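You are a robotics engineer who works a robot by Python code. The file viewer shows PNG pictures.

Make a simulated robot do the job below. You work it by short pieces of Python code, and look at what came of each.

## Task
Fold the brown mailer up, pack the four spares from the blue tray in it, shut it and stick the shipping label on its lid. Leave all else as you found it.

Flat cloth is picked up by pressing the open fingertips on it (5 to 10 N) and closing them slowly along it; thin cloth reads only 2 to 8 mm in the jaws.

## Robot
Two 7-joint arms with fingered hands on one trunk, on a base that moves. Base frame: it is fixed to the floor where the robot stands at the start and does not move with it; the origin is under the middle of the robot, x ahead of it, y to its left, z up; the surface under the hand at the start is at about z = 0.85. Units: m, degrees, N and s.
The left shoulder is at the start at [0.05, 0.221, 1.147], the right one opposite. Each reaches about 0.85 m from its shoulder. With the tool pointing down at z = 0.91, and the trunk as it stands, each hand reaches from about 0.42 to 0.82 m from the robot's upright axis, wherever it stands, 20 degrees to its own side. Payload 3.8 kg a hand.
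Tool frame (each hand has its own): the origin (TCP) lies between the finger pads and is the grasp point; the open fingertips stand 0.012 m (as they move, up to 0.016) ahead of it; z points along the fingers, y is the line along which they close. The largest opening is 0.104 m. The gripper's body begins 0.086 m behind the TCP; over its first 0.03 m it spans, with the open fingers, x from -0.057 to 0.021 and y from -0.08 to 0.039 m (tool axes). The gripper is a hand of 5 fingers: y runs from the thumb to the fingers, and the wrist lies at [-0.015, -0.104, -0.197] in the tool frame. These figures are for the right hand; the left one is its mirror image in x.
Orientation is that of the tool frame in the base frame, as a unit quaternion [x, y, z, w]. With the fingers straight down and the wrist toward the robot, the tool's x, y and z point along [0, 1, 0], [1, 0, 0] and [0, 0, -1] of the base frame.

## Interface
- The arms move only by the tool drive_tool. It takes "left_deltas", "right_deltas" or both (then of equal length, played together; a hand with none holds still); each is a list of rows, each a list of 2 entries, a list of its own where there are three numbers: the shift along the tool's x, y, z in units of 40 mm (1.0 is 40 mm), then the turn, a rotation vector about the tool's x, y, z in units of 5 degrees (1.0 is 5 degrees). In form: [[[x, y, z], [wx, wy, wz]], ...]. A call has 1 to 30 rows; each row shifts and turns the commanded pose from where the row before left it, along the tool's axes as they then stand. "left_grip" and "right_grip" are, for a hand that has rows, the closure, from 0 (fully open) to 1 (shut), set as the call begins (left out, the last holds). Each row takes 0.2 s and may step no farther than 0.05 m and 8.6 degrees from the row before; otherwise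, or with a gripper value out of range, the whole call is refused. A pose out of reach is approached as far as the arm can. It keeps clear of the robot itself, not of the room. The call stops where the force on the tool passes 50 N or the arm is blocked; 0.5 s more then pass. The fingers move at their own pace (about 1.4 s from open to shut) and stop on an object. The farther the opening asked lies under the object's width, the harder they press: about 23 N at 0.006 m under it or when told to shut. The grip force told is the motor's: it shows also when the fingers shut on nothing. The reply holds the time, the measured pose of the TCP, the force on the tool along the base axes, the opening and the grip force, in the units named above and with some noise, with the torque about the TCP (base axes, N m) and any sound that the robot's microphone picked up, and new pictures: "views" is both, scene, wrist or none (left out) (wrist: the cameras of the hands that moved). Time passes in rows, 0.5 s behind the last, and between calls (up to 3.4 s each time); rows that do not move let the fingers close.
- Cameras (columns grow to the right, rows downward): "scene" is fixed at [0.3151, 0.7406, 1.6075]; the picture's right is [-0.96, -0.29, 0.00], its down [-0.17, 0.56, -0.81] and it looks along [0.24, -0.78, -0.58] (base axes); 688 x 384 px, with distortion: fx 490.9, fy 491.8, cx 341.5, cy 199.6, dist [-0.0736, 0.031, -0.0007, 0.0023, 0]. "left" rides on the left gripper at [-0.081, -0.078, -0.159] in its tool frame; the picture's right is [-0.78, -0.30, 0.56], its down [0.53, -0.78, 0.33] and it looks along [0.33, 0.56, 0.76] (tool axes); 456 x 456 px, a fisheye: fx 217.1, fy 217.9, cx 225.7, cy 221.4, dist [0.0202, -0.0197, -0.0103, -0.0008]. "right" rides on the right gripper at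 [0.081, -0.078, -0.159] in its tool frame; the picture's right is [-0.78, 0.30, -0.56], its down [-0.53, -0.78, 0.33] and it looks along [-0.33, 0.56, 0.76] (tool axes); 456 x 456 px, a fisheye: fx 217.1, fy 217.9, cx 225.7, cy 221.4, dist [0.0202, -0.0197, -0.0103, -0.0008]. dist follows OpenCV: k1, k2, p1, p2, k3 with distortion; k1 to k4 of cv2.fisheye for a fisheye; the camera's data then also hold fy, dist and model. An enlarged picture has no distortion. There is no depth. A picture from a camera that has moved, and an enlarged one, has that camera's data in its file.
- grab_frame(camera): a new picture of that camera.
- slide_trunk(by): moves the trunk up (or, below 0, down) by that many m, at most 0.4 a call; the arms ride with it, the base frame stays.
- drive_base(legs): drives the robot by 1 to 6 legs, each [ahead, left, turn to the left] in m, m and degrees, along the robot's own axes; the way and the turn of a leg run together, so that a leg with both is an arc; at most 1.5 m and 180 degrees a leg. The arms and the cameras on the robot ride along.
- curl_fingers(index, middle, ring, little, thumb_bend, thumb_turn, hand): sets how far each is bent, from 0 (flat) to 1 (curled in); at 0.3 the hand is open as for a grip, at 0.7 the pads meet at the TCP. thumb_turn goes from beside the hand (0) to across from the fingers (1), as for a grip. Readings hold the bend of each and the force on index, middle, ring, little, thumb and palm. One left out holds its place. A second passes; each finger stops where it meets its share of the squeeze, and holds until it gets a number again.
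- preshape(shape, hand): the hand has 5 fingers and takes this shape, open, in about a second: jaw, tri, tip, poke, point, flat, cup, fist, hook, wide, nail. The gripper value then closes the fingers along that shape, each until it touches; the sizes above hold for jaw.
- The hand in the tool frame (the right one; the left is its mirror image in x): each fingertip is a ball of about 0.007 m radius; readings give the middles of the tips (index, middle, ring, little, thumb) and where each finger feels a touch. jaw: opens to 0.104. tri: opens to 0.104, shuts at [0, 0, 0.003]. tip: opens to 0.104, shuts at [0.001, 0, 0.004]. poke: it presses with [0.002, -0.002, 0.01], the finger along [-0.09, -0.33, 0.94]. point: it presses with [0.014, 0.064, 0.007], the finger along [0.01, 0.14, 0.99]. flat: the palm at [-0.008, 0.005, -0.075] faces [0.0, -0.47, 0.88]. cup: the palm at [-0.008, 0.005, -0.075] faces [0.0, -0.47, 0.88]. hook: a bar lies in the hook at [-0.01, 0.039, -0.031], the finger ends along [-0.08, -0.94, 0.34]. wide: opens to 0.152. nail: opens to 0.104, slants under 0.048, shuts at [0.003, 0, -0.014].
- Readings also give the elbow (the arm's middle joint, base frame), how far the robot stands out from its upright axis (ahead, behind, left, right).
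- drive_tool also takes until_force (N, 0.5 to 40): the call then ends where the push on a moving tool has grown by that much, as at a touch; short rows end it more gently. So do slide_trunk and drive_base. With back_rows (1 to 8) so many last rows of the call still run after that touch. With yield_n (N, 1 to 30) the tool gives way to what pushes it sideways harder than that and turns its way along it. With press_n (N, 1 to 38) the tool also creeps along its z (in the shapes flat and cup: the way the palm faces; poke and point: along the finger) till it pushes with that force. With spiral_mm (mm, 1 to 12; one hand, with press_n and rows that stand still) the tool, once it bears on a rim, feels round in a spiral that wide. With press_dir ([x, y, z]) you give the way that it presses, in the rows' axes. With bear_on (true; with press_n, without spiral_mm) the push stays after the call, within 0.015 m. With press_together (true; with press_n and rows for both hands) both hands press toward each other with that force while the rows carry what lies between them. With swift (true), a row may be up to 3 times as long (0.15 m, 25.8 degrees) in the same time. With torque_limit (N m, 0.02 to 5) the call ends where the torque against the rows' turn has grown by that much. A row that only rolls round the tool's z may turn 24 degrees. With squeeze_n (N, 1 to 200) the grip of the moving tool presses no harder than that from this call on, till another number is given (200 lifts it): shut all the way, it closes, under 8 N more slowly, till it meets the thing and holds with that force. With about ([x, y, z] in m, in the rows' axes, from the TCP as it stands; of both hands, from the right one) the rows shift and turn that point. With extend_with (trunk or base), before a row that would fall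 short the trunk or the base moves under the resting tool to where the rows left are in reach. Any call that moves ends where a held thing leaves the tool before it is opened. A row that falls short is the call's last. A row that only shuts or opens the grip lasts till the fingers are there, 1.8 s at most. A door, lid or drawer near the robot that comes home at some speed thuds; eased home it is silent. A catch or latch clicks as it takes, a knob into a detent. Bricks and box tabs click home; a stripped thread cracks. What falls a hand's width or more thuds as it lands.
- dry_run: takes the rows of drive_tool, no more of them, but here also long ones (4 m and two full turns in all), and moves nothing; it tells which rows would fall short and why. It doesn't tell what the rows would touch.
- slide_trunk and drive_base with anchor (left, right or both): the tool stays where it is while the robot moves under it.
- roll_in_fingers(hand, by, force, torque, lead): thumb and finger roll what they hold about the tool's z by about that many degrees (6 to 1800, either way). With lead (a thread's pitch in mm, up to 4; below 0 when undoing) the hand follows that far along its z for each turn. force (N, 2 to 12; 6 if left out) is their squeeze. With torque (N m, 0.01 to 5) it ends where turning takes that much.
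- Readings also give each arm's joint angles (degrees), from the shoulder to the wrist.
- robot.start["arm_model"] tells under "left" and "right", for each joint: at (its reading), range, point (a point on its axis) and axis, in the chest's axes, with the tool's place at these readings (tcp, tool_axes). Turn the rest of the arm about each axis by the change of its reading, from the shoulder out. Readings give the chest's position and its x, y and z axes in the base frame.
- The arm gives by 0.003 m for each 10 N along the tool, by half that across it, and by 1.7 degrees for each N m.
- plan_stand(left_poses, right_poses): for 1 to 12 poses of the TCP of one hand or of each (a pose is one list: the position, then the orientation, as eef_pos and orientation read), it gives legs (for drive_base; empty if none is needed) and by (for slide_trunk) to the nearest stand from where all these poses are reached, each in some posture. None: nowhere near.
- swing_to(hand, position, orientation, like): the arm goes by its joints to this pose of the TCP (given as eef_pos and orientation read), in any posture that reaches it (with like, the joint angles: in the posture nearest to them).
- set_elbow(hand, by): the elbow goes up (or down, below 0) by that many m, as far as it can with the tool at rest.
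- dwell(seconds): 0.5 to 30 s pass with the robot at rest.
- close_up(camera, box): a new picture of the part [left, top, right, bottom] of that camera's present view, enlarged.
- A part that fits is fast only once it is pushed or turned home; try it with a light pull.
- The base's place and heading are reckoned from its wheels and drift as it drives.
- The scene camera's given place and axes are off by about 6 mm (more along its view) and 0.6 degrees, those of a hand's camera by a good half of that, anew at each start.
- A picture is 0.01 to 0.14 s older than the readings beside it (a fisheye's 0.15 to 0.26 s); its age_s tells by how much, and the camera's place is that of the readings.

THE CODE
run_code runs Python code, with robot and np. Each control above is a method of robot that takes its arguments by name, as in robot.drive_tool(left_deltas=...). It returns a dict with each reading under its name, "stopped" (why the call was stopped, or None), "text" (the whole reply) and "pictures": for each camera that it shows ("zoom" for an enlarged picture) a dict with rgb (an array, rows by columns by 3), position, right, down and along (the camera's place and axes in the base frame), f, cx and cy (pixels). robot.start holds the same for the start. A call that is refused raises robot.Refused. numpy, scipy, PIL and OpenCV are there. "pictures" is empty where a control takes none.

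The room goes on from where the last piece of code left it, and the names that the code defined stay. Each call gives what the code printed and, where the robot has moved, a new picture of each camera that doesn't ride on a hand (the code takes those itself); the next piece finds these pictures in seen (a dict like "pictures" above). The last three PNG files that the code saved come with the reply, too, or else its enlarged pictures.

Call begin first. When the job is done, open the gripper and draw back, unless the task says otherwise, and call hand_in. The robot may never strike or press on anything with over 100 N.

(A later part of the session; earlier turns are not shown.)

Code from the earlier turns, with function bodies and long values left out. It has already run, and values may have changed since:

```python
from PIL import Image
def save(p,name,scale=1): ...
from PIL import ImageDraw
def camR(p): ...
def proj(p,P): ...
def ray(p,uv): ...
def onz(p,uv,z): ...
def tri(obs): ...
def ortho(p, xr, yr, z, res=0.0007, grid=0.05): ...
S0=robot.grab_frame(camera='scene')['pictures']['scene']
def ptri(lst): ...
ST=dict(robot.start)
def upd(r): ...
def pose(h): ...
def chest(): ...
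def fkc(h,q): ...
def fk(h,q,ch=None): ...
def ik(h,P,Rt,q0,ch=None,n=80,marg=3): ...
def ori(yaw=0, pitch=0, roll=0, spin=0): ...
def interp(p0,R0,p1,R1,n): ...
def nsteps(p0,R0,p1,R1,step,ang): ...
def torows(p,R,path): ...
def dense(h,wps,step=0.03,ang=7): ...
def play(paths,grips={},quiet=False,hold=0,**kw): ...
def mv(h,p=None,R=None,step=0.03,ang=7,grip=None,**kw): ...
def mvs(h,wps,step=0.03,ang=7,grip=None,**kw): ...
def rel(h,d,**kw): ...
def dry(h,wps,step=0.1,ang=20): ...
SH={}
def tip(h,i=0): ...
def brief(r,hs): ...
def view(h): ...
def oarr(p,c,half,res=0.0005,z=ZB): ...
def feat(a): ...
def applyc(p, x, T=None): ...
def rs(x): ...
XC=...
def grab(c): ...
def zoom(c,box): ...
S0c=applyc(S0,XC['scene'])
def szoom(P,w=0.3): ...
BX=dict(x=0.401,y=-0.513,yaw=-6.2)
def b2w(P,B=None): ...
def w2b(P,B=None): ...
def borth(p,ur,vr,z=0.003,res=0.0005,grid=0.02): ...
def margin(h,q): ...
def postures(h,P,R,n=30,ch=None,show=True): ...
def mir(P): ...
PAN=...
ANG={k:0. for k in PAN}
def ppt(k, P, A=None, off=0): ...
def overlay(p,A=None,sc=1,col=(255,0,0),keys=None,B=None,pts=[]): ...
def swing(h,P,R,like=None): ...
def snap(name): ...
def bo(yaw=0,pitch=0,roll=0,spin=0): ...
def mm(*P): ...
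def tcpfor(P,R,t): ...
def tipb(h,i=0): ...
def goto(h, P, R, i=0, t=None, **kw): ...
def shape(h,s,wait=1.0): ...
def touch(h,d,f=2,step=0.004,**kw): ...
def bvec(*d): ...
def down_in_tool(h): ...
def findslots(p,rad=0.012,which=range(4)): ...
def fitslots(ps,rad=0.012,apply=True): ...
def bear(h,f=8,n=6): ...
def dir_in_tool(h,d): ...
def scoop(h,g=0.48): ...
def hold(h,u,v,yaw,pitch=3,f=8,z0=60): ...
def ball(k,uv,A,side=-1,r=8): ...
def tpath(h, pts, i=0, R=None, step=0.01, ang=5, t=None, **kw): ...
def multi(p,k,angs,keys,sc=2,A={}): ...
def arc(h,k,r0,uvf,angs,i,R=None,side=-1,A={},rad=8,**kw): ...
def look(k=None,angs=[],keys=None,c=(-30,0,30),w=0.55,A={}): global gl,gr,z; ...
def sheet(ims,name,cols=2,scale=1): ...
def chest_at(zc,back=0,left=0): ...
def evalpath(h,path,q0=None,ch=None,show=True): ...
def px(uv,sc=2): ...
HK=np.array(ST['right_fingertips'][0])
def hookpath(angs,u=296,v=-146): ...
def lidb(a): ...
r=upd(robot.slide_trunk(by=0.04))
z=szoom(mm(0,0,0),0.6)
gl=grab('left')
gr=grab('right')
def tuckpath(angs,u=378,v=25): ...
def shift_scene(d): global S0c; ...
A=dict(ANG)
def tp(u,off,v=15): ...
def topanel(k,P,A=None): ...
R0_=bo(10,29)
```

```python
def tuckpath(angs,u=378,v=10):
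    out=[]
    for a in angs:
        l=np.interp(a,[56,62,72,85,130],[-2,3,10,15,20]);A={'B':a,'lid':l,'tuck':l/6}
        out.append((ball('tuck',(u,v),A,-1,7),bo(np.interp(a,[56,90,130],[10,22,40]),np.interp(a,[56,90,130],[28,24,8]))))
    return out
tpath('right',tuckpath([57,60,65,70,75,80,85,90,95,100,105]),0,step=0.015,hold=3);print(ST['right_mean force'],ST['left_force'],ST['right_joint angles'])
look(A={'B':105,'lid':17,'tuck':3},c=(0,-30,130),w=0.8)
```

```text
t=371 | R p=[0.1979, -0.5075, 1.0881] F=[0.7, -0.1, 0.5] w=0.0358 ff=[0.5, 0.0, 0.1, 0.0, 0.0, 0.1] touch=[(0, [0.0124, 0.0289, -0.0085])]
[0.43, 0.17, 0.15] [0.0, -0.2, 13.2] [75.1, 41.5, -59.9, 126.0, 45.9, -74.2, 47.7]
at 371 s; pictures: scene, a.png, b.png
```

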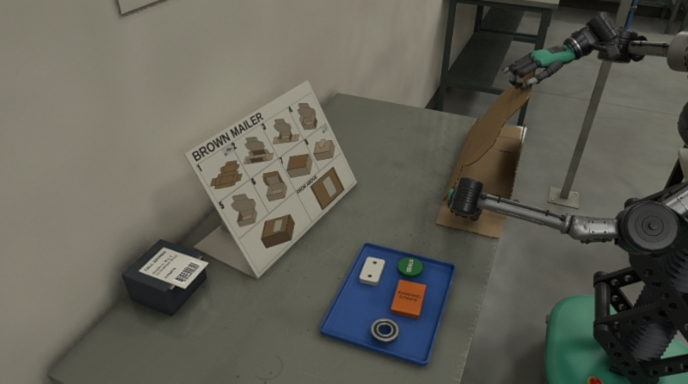

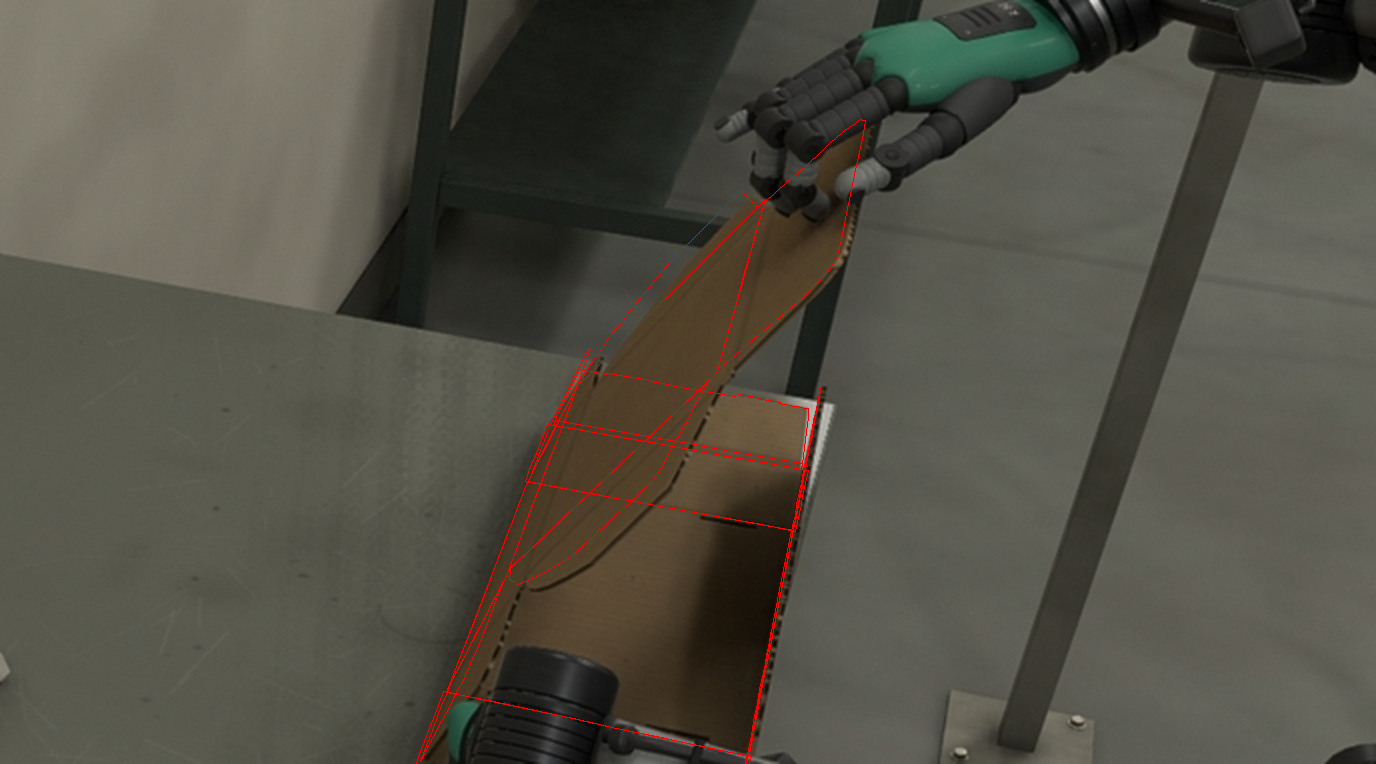

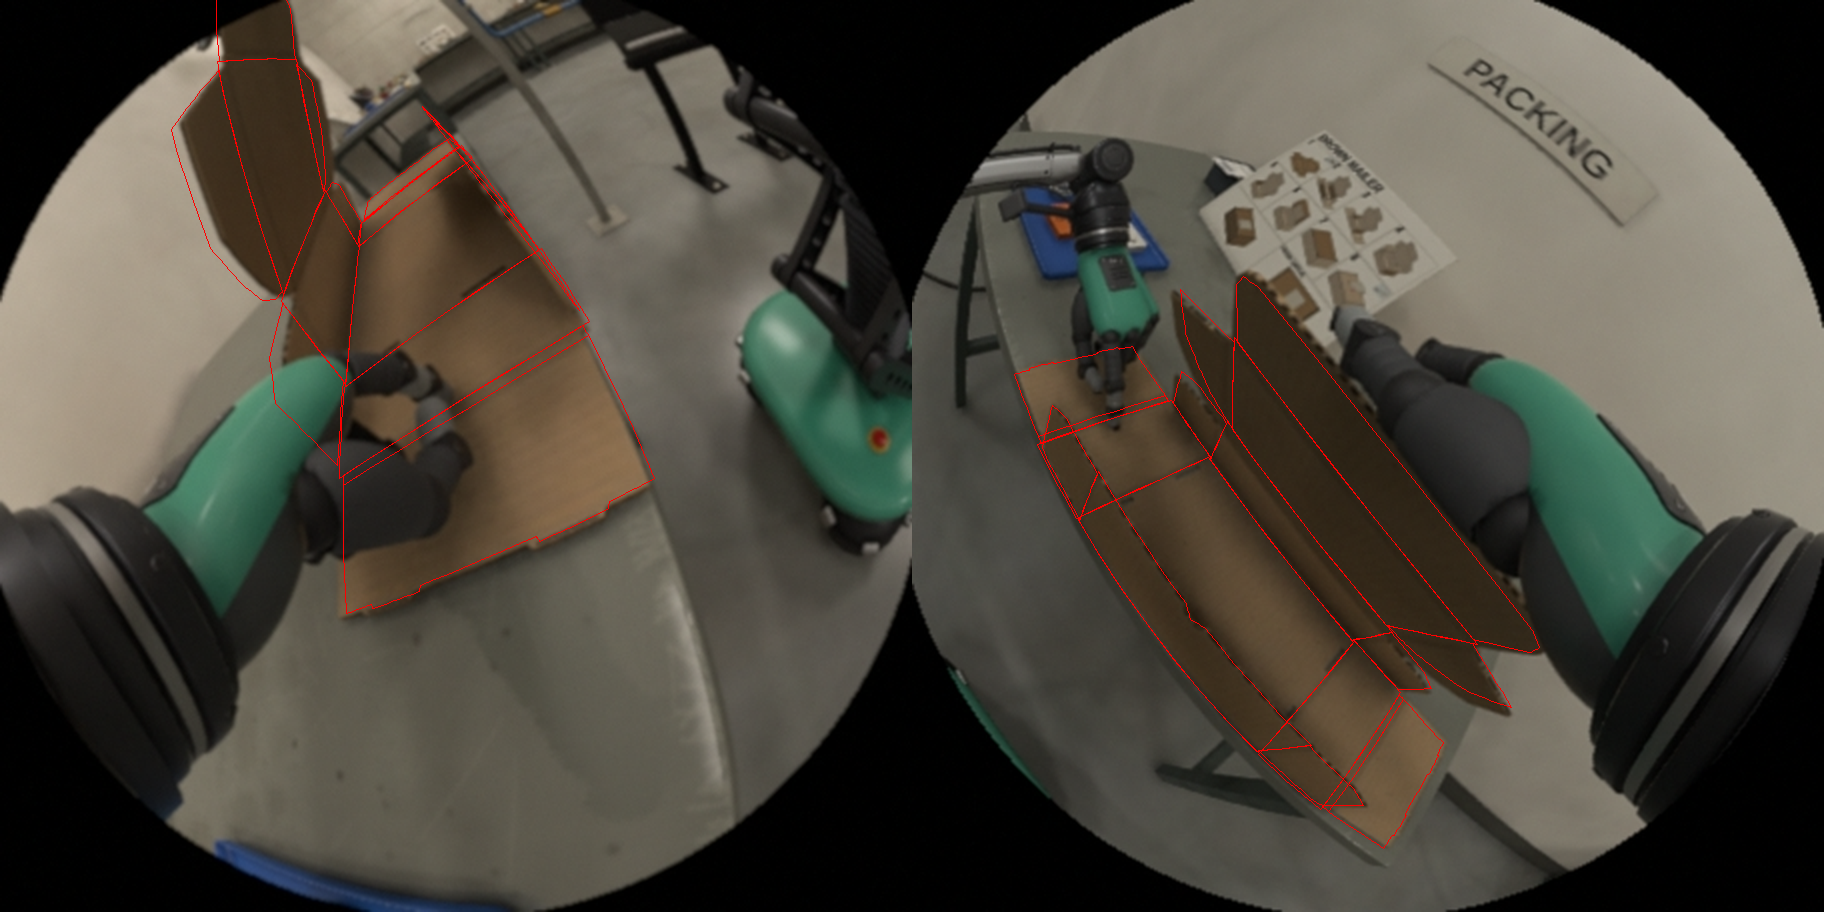

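```python
tpath('right',tuckpath([110,115,119,123]),0,step=0.012,hold=5);print(ST['right_mean force'],ST['left_force'],ST['right_joint angles'])
multi(szoom(mm(0,-30,100),0.7),'B',[123,128,133],['B','BL','lid'],A={'lid':13},sc=1.5).save('c.png')
def relpath(tots):
    return [(ball('tuck',(378,10),{'B':t,'lid':0},-1,7),bo(np.interp(t,[56,100,140],[10,22,38]),np.interp(t,[56,100,140],[28,24,10]))) for t in tots]
tpath('right',relpath([130,120,110,100,90,80]),0,step=0.02,hold=2)
look('B',[80,90],['B','BL','BR','lid','WL'],c=(30,-30,130),w=0.8,A={'lid':3})
```

```text
t=374 | R p=[0.1164, -0.506, 1.0358] F=[-0.1, 0.3, 0.9] w=0.0358 ff=[0.6, 0.0, 0.1, 0.0, 0.0, 0.1] touch=[(0, [0.0115, 0.0292, -0.0091])]
[0.33, 0.21, 0.49] [0.0, -0.7, 13.3] [69.2, 47.8, -61.2, 137.4, 50.4, -74.2, 45.5]
t=378 | R p=[0.3882, -0.5148, 1.1114] F=[0.4, -0.7, 0.2] w=0.0361 ff=[0.0, 0.0, 0.0, 0.1, 0.1, 0.0]
at 378 s; pictures: scene, c.png, a.png, b.png
```

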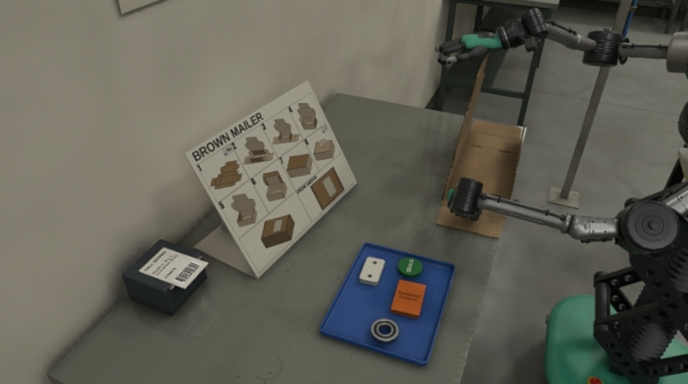

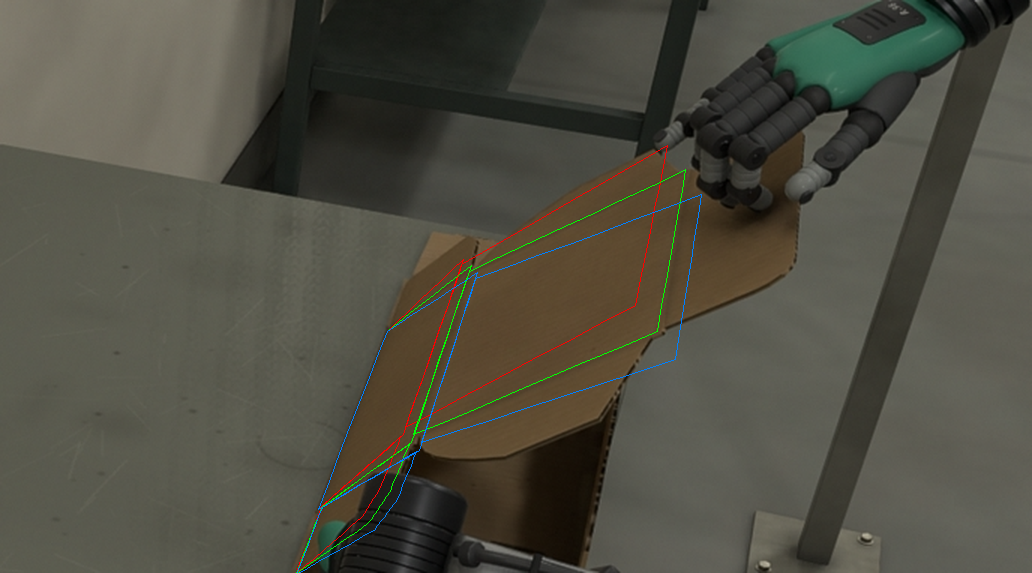

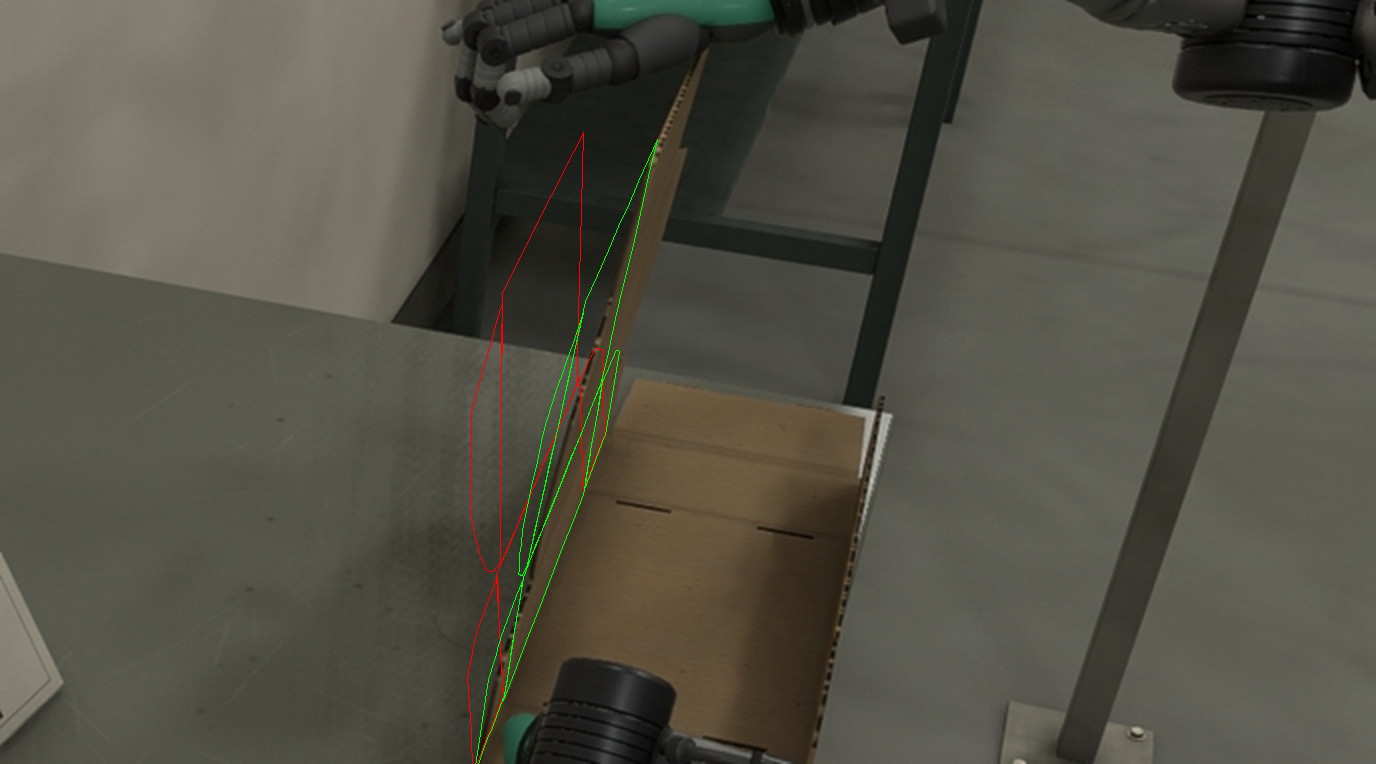

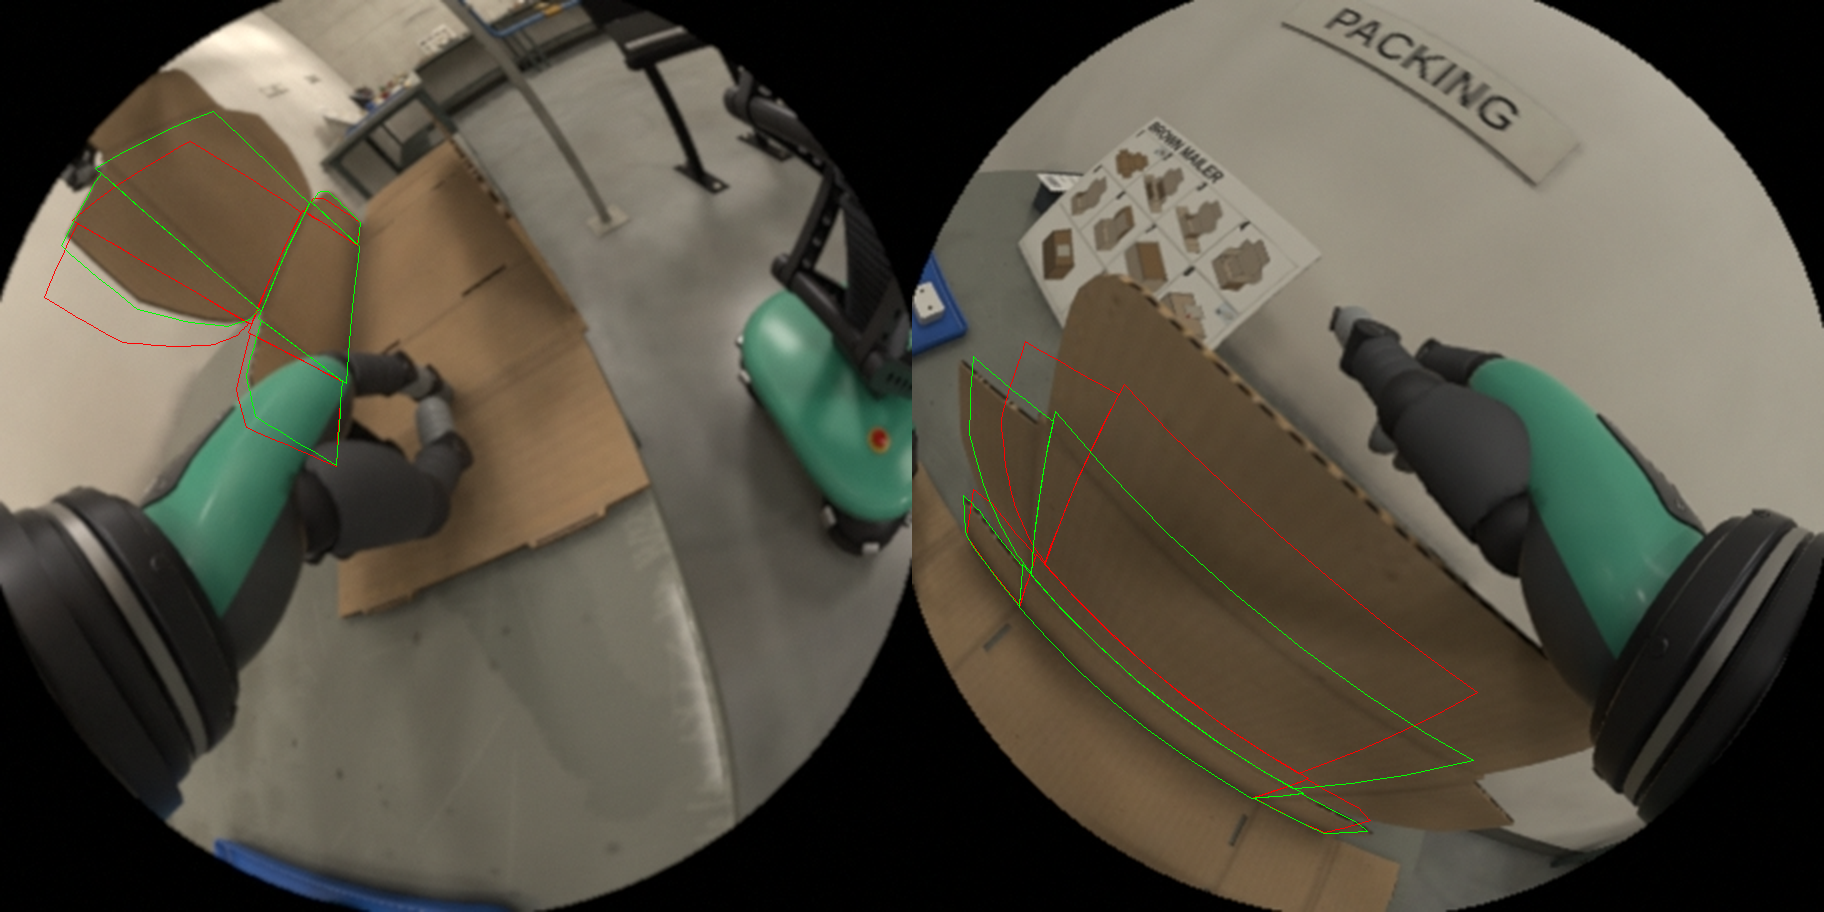

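```python
ANG.update(B=92,lid=3,WR=9,WL=2)
p,R=pose('right');mvs('right',[(p+bvec(0,0,55),None),(p+bvec(-190,-30,55),None)],quiet=True)
shape('right','point',1.5)
Rp=bo(15,45)
def lidpush(tots,u=360,v=40): return [ball('tuck',(u,v),{'B':t,'lid':0},+1,7) for t in tots]
tpath('right',lidpush([104]),0,Rp,step=0.03,ang=7,quiet=True)
tpath('right',lidpush([95,90,85,80,75,70]),0,Rp,hold=4);print(ST['right_mean force'])
multi(szoom(mm(60,-30,130),0.8),'B',[70,80],['B','BL','lid'],A={'lid':-4},sc=1.5).save('c.png')
tpath('right',lidpush([80,90,100]),0,Rp,step=0.02)
look('B',[85,90],['B','BL','BR','lid','WL'],c=(30,-30,130),w=0.8,A={'lid':0})
```

```text
t=389 | R p=[0.3995, -0.4987, 1.0702] F=[0.0, 0.0, 0.5] w=0.0962 ff=[0.1, 0.0, 0.1, 0.1, 0.0, 0.0]
[-0.05, 0.13, -0.05]
t=392 | R p=[0.252, -0.4864, 1.0814] F=[0.6, 0.1, 0.2] w=0.0962 ff=[0.1, 0.0, 0.0, 0.1, 0.1, 0.0]
at 392 s; pictures: scene, c.png, a.png, b.png
```

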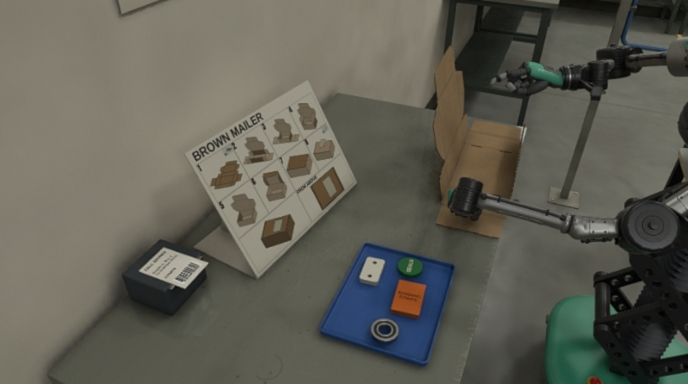

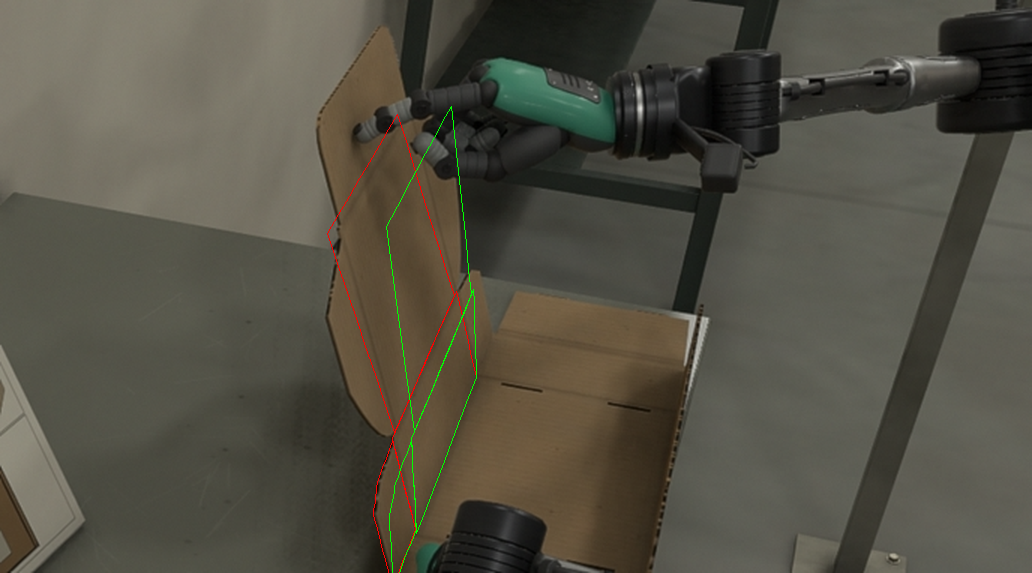

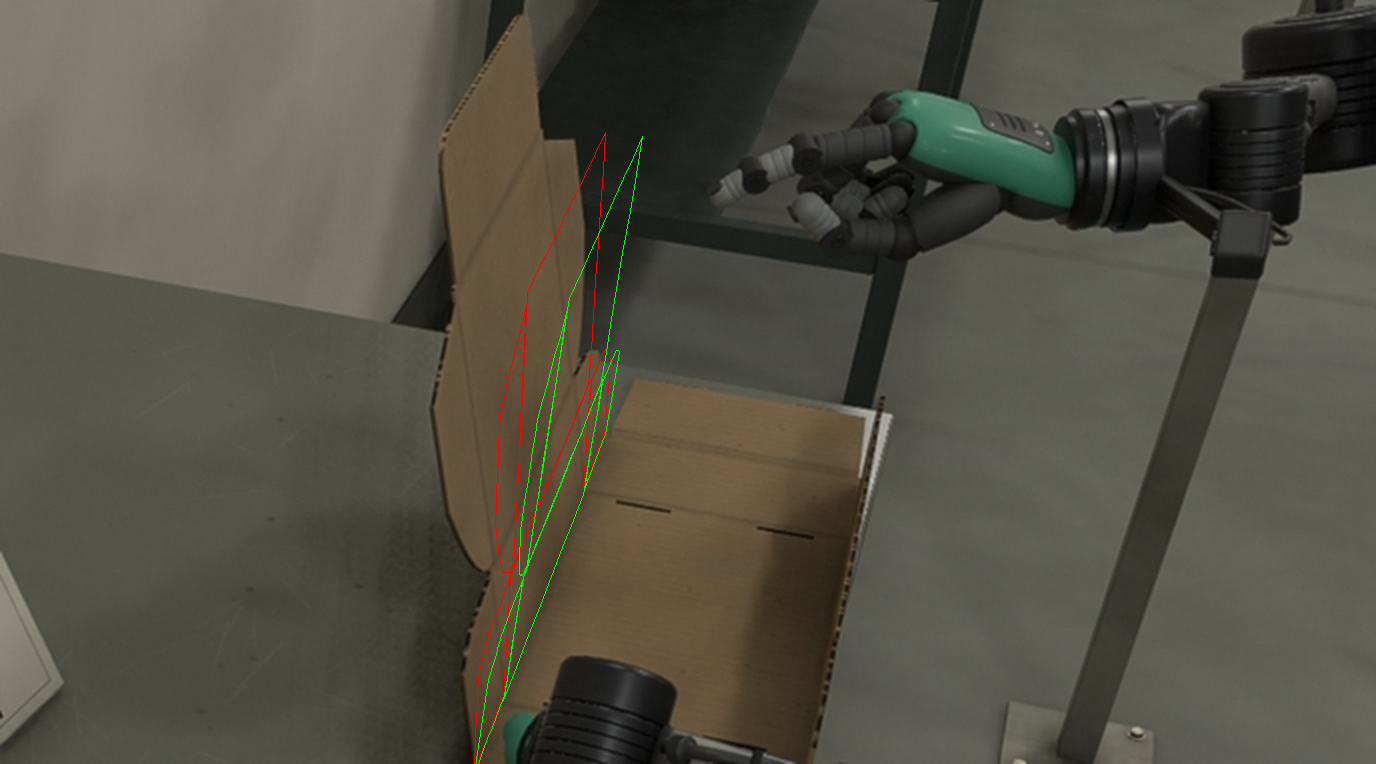

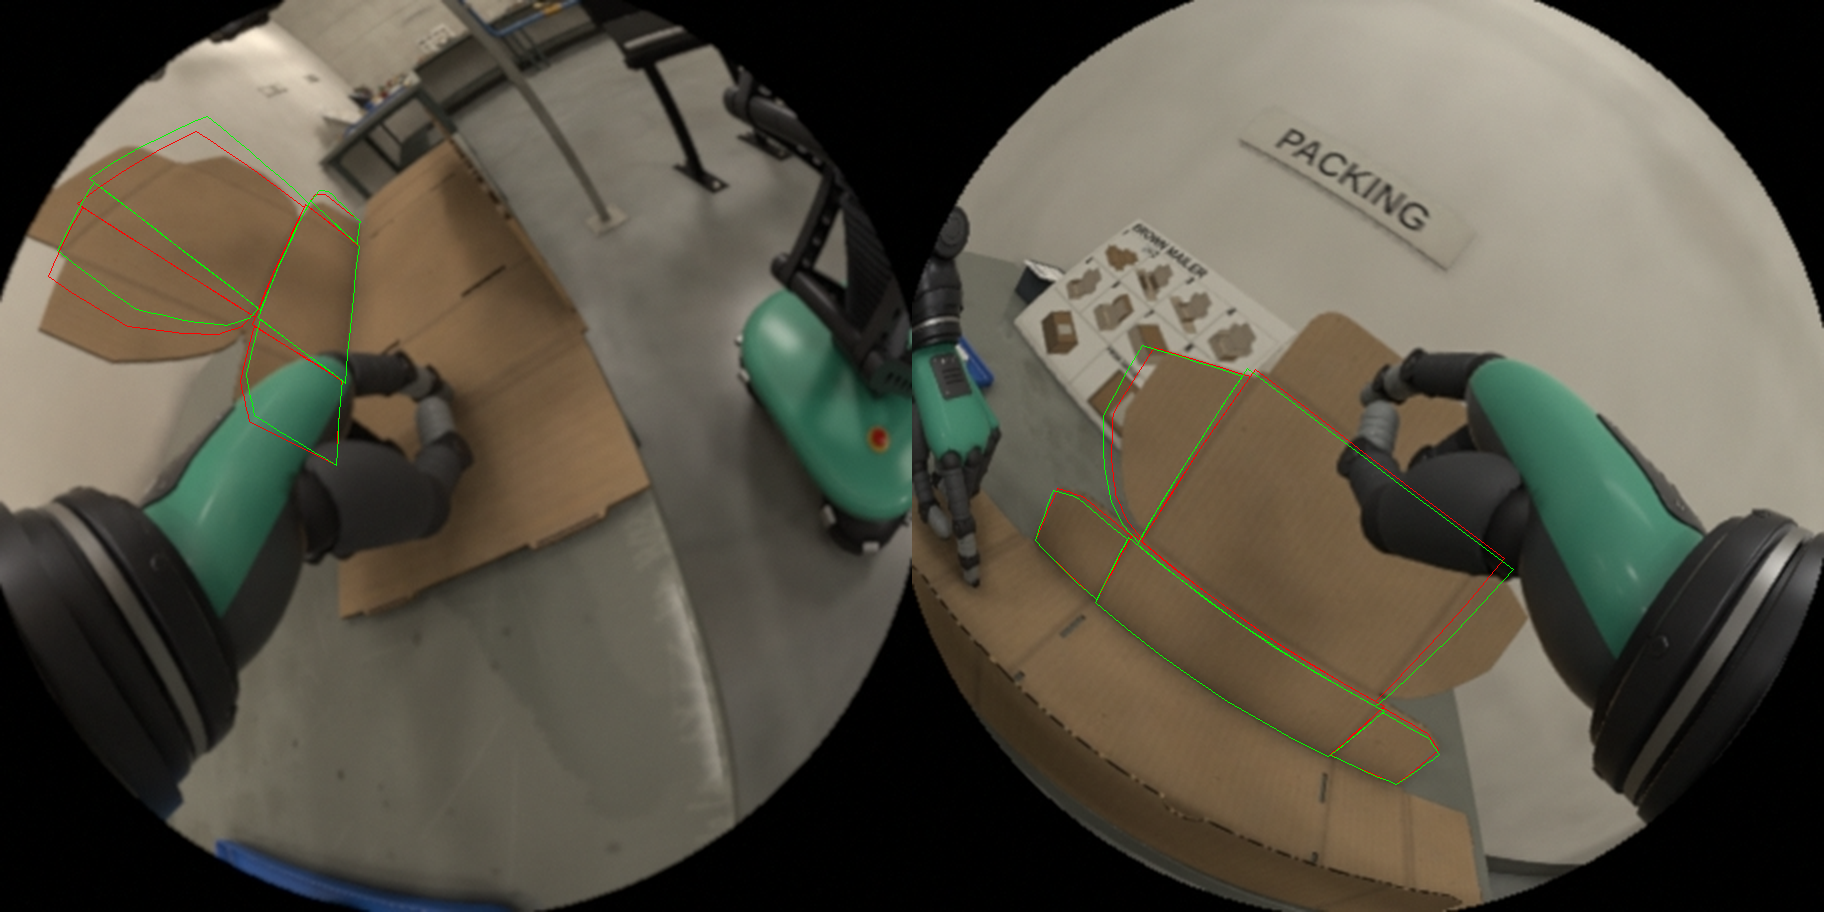

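```python
ANG.update(B=77,lid=-1)
def lidpull(tots,u=380,v=-10,off=0):
    return [(ball('tuck',(u-max(0,t-95)*0.08,v),{'B':t,'lid':0},-1,7),bo(np.interp(t,[70,130],[12,30]),3)) for t in tots]
tpath('right',[(mm(60,-10,350),bo(12,3)),(mm(160,-10,335),bo(12,3))]+lidpull([73]),0,step=0.025,ang=7,quiet=True)
ims=[]
for top in(105,120):
    tpath('right',lidpull(list(range(80,top+1,5))),0,step=0.015,hold=4);print(top,ST['right_mean force'],ST['right_finger forces'])
    ims.append(multi(szoom(mm(50,0,130),0.6),'B',[top-10,top-5,top],['B','BL'],sc=1.3))
    tpath('right',lidpull(list(range(top-10,74,-10))),0,step=0.02,quiet=True)
    ims.append(multi(szoom(mm(50,0,130),0.6),'B',[80,85,90],['B','BL','lid'],A={'lid':0},sc=1.3))
sheet(ims,'a.png',2)
```

```text
t=399 | R p=[0.2246, -0.5461, 1.1368] F=[0.4, 0.0, 0.4] w=0.0962 ff=[0.1, 0.0, 0.0, 0.1, 0.1, 0.0]
105 [-0.01, 0.18, 0.0] [0.1, 0.0, 0.0, 0.1, 0.1, 0.0]
t=406 | R p=[0.157, -0.5446, 1.1066] F=[0.1, -0.8, 0.8] w=0.0 ff=[0.3, 0.1, 0.0, 0.0, 0.0, 0.1] touch=[(0, [0.0162, 0.0574, 0.0025])]
120 [-0.26, -0.06, 0.12] [0.3, 0.1, 0.0, 0.0, 0.0, 0.1]
at 409 s; pictures: scene, a.png
```

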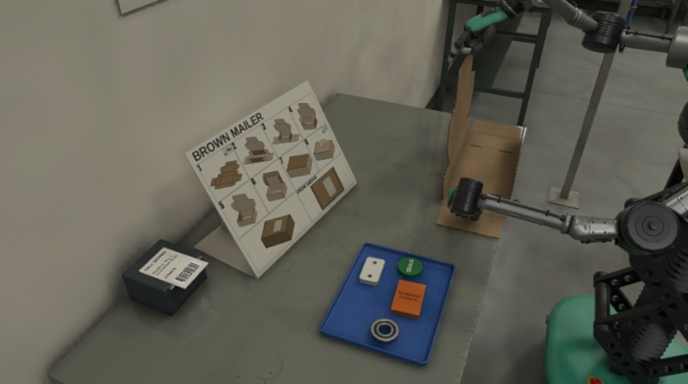

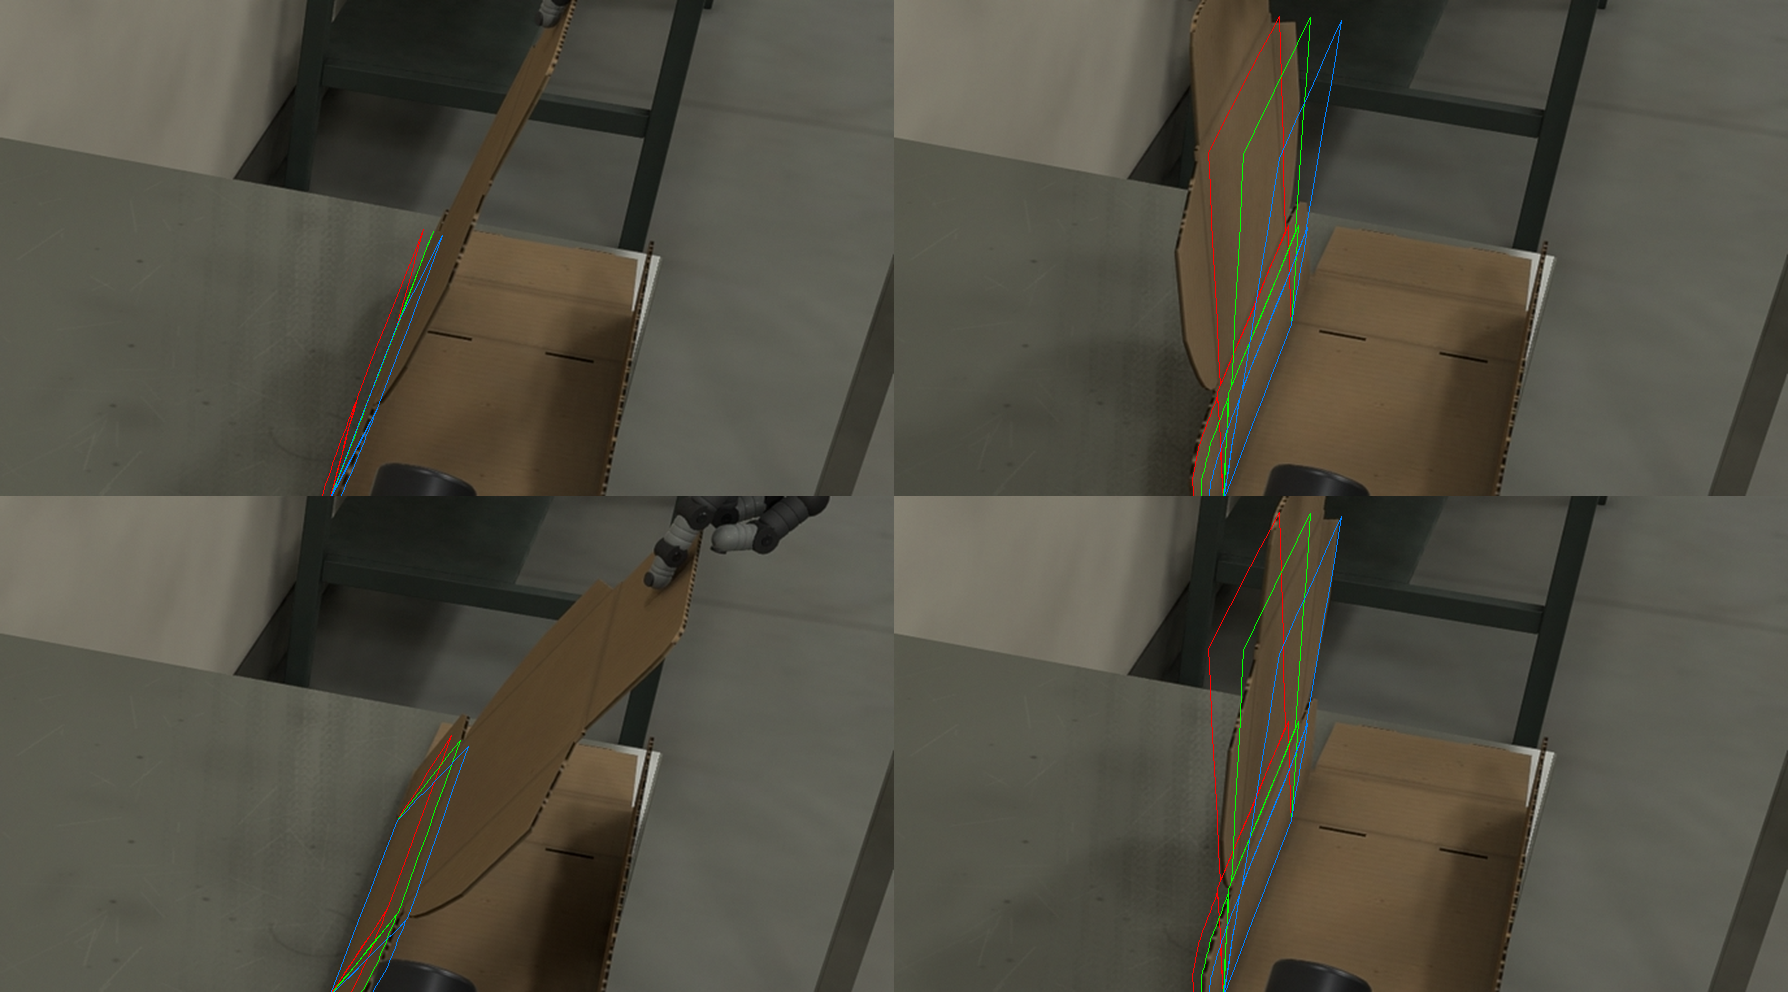

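```python
ANG.update(B=86.5,lid=0)
p,R=pose('right');mvs('right',[(p+bvec(0,0,55),None),(p+bvec(-170,-120,55),None)],quiet=True)
def toolpt(name,cell,uv,x,sc=1.3):
    zz,p,R,ft,_=SH[name];zz=applyc(zz,XC['scene']);u=(np.array(uv)-cell+.5)/sc-.5
    o=R.inv().apply(zz['position']-p);d=R.inv().apply(ray(zz,u));return o+d*(x-o[0])/d[0]
c=(894,993);off=np.array(SH['point'][3][0])-toolpt('point',c,(1104,1287),-0.0145);print('off',off)
for n,uv,x in [('iDIP',(1117,1251),-0.005),('iPIP',(1148,1196),-0.004),('lMCP',(1222,1103),0.053),('lPIP',(1216,1203),0.050),('lDIP',(1272,1215),0.047),('ltip',(1297,1185),0.038),('rPIP',(1213,1232),0.035),('rDIP',(1278,1235),0.033),('mPIP',(1192,1247),0.018),('tMCP',(1328,1198),-0.01),('tbase',(1360,1120),-0.005),('palmend',(1470,1050),0.03),('flange',(1520,1020),0.015)]:
    print(n,(toolpt('point',c,uv,x)+off).round(3))
zz=zoom('left',[130,150,270,300]);ims=[zz]
p,R=pose('right');zz=szoom(p+R.apply([0,0.0,-0.05]),0.28);im=Image.fromarray(zz['rgb']);d=ImageDraw.Draw(im)
for yy in np.arange(-0.1,0.081,0.02):
    for z_ in np.arange(-0.14,0.021,0.02):
        u,v=proj(zz,p+R.apply([0.012,yy,z_]));d.ellipse([u-1,v-1,u+1,v+1],fill=(255,0,0) if abs(yy)<1e-6 or abs(z_)<1e-6 else (0,255,255))
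save({'rgb':np.array(im)},'a.png',2);ZT=(zz,p,R);save(ims[0],'b.png',1.5);print(ST['right_fingertips'])
```

```text
off [-0.     -0.0002  0.0023]
iDIP [-0.005  0.059 -0.017]
iPIP [-0.004  0.051 -0.041]
lMCP [ 0.053  0.019 -0.082]
lPIP [ 0.05   0.014 -0.045]
lDIP [ 0.047 -0.007 -0.044]
ltip [ 0.038 -0.013 -0.057]
rPIP [ 0.035  0.015 -0.033]
rDIP [ 0.033 -0.009 -0.037]
mPIP [ 0.018  0.025 -0.025]
tMCP [-0.01  -0.019 -0.053]
tbase [-0.005 -0.025 -0.085]
palmend [ 0.03  -0.064 -0.117]
flange [ 0.015 -0.078 -0.132]
[[0.0135, 0.0627, -0.0001], [-0.0095, -0.0068, -0.0579], [-0.0247, -0.0104, -0.0635], [-0.0368, -0.0095, -0.0666], [0.0179, 0.0305, -0.0258]]
at 411 s; pictures: scene, a.png, b.png
```

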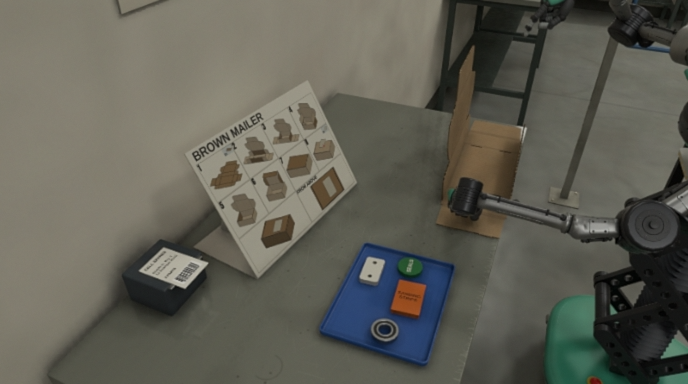

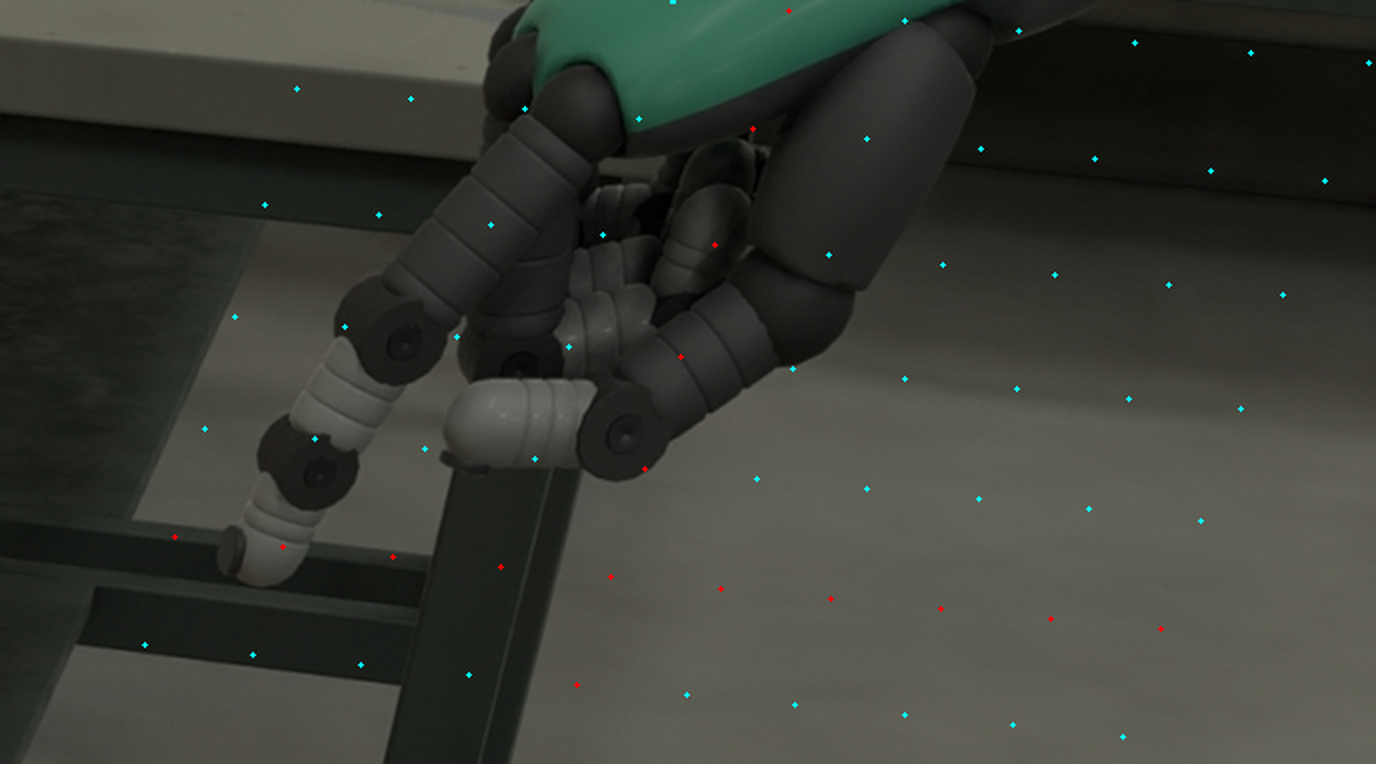

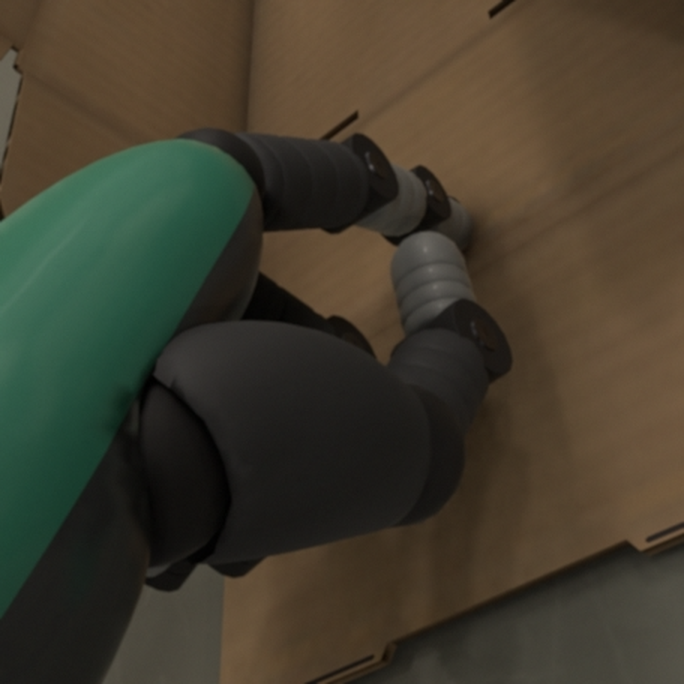

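```python
def chain(name,pts,rs):
    out=[];pts=np.array(pts,float)
    if np.isscalar(rs):rs=[rs]*len(pts)
    for k in range(len(pts)-1):
        n=max(1,int(np.linalg.norm(pts[k+1]-pts[k])/5))
        for s in np.arange(n)/n:out.append((name+str(k),pts[k]+(pts[k+1]-pts[k])*s,rs[k]+(rs[k+1]-rs[k])*s))
    out.append((name+'E',pts[-1],rs[-1]));return out
BODY=sum([chain('palm',[(x,20,-88),(x*0.7-5,-50,-117)],13) for x in(2,-15,-32,-45)],[])+chain('flange',[(-15,-60,-138),(-15,-85,-172),(-15,-104,-197)],[33,36,48])+chain('cam',[(15,-70,-150),(62,-80,-165),(81,-78,-159)],[10,12,25])
CURL=chain('mid',[(-11,30,-83),(-11,29,-32),(-10,-1,-36),(-9,-7,-58)],8.5)+chain('ring',[(-29,26,-83),(-28,20,-36),(-26,-6,-41),(-25,-10,-63)],8.5)+chain('lit',[(-47,19,-84),(-43,14,-46),(-40,-7,-47),(-37,-10,-66)],8.5)
HM={'point':BODY+CURL+chain('idx',[(7,29,-81),(10,51,-39),(12,58.5,-16),(13.5,62.7,0)],[9,9,8,7])+chain('thumb',[(5,-27,-98),(15,-18,-53),(18,7,-29),(18,30.5,-26)],[14,11,9,8]),
'poke':BODY+CURL+chain('idx',[(7,29,-81),(5,14,-37),(3,3,-15),(1.5,-0.5,3)],[9,9,8,7])+chain('thumb',[(3,-30,-98),(10,-44,-50),(10,-18,-30),(6,-3,-41)],[14,11,9,8]),
'scoop':BODY+CURL+chain('idx',[(7,29,-81),(6,27,-35),(6,1,-38),(5,-7,-57)],8.5)+chain('thumb',[(3,-30,-98),(8,-49,-52),(6,-57,-16),(0,-34.5,-10.6)],[14,11,9,8])}
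def jawmodel(w):
    y=w/2+7;k=np.interp(w,[0,104],[0,1]);out=list(BODY)
    for n,x,dz in(('idx',6,0),('mid',-11,0),('ring',-28,-3),('lit',-43,-18)):
        out+=chain(n,[(x,27,-82),(x,22+30*k,-36+dz*0.5-6*k),(x,y+7-3*k,-14+dz),(x,y,3+dz)],[9,9,8,7])
    return out+chain('thumb',[(3,-30,-98),(8,-34-16*k,-52),(5,-y-15+12*k,-18),(0,-y-1,3)],[14,11,9,8])
def spheres(h,P,R,model):
    M=HM[model] if isinstance(model,str) else model
    X=np.array([m[1] for m in M])/1000
    if h=='left':X=X*[-1,1,1]
    return [m[0] for m in M],w2b(P+R.apply(X))*1000,np.array([m[2] for m in M])
def polydist(Q,poly):
    poly=np.array(poly,float);d=np.full(len(Q),1e9);ins=np.zeros(len(Q),bool)
    for a_,b_ in zip(poly,np.roll(poly,-1,0)):
        e=b_-a_;t=np.clip((Q-a_)@e/(e@e),0,1);d=np.minimum(d,np.linalg.norm(Q-a_-t[:,None]*e,axis=1))
        ins^=((a_[1]>Q[:,1])!=(b_[1]>Q[:,1]))&(Q[:,0]<a_[0]+(Q[:,1]-a_[1])*e[0]/(e[1]+1e-12))
    return np.where(ins,0,d)
def clear(h,P,R,model,A=None,skip=(),lim=8):
    names,X,rad=spheres(h,P,R,model);out=[]
    for k in PAN:
        o=ppt(k,(0,0),A);E=np.array([ppt(k,(1000,0),A)-o,ppt(k,(0,1000),A)-o,ppt(k,(0,0),A,1000)-o]);L=(X-o*1000)@E.T
        d=np.hypot(polydist(L[:,:2],PAN[k][3]),L[:,2])-rad-1.5
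        for i,n in enumerate(names):
            if (k,n) in skip or (k,None) in skip:d[i]=99
        i=d.argmin()
        if d[i]<lim:out.append('%s-%s %.0f'%(k,names[i],d[i]))
    d=X[:,2]-rad;i=d.argmin()
    if d[i]<lim and ('table',None) not in skip:out.append('table-%s %.0f'%(names[i],d[i]))
    return out
def hh(a,b_):
    (n1,X1,r1),(n2,X2,r2)=spheres(*a),spheres(*b_);D=np.linalg.norm(X1[:,None]-X2[None],axis=2)-r1[:,None]-r2[None];i,j=np.unravel_index(D.argmin(),D.shape);return '%s/%s %.0f'%(n1[i],n2[j],D[i,j])
def PT(h): return np.array([0.0135*(1 if h=='right' else -1),0.0627,0])
def earpath(k,angs,hgt=27,r=62):
    h='left' if k[1]=='L' else 'right';s=1 if h=='left' else -1;out=[]
    for a in angs:
        P=ball(k,((81.5+hgt)*(1 if k[0]=='B' else -1),s*(122+r)),{k:a,k[0]:np.interp(a,[0,60],[ANG[k[0]],89])},-1,7)
        yaw=np.interp(a,[0,90,135],[-100,-72,-45]) if k[0]=='B' else np.interp(a,[0,90,135],[-20,-62,-72])
        out.append((P,bo(s*yaw,12)))
    return h,out
Rh=bo(85,3);PH=tcpfor(mm(0,-10,9),Rh,PT('right'));print(clear('right',PH,Rh,'point',lim=15))
for k in('BL','FL'):
    angs=[-10,0,30,60,90,110,135];h,pa=earpath(k,angs)
    for a,(P,R) in zip(angs,pa):
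        T=tcpfor(P,R,PT(h));print(k,a,(w2b(P)*1000).round(),clear(h,T,R,'point',{k:max(a,0),'BL':(max(a,0) if k=='BL' else 90)},skip=[(k,'idxE'),(k,'idx2')]),hh((h,T,R,'point'),('right',PH,Rh,'point')))
    evalpath(h,[(tcpfor(P,R,PT(h)),R) for P,R in pa])
```

```text
['base-idxE -1', 'table-idxE 2']
BL -10 [102. 182.  27.] [] idxE/idxE 204
BL 0 [ 92. 184.  28.] ['BL-idx1 1'] idxE/idxE 201
BL 30 [ 59. 180.  29.] ['BL-idx1 4'] idxE/idxE 186
BL 60 [ 33. 160.  29.] ['BL-idx1 7'] idxE/idxE 161
BL 90 [ 20. 131.  30.] [] idxE/idxE 129
BL 110 [ 21. 109.  30.] [] idxE/idxE 108
BL 135 [32. 84. 29.] [] idxE/idxE 88
  maxerr 0.140 minmargin 3 first [  80.   15.  -35.    5.   82.  -92. -114.] last [ 76.   8. -34.   5.  84. -71. -71.] err [0.067 0.059 0.01  0.034 0.072 0.106 0.14 ]
FL -10 [-99. 182.  29.] [] idxE/idxE 203
FL 0 [-89. 184.  29.] [] idxE/idxE 200
FL 30 [-57. 180.  28.] [] idxE/idxE 185
FL 60 [-33. 160.  29.] [] idxE/idxE 161
FL 90 [-20. 131.  30.] [] idxE/idxE 129
FL 110 [-21. 109.  30.] ['FL-idx1 7'] idxE/idxE 108
FL 135 [-32.  84.  29.] ['FL-idx1 3'] idxE/idxE 88
  maxerr 0.000 minmargin 6 first [-21.  48.   1. 138.  30. -52.  18.] last [ 35.  43. -32.  93.  87. -64. -51.] err
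at 411 s; pictures: none, as the robot has not moved
```

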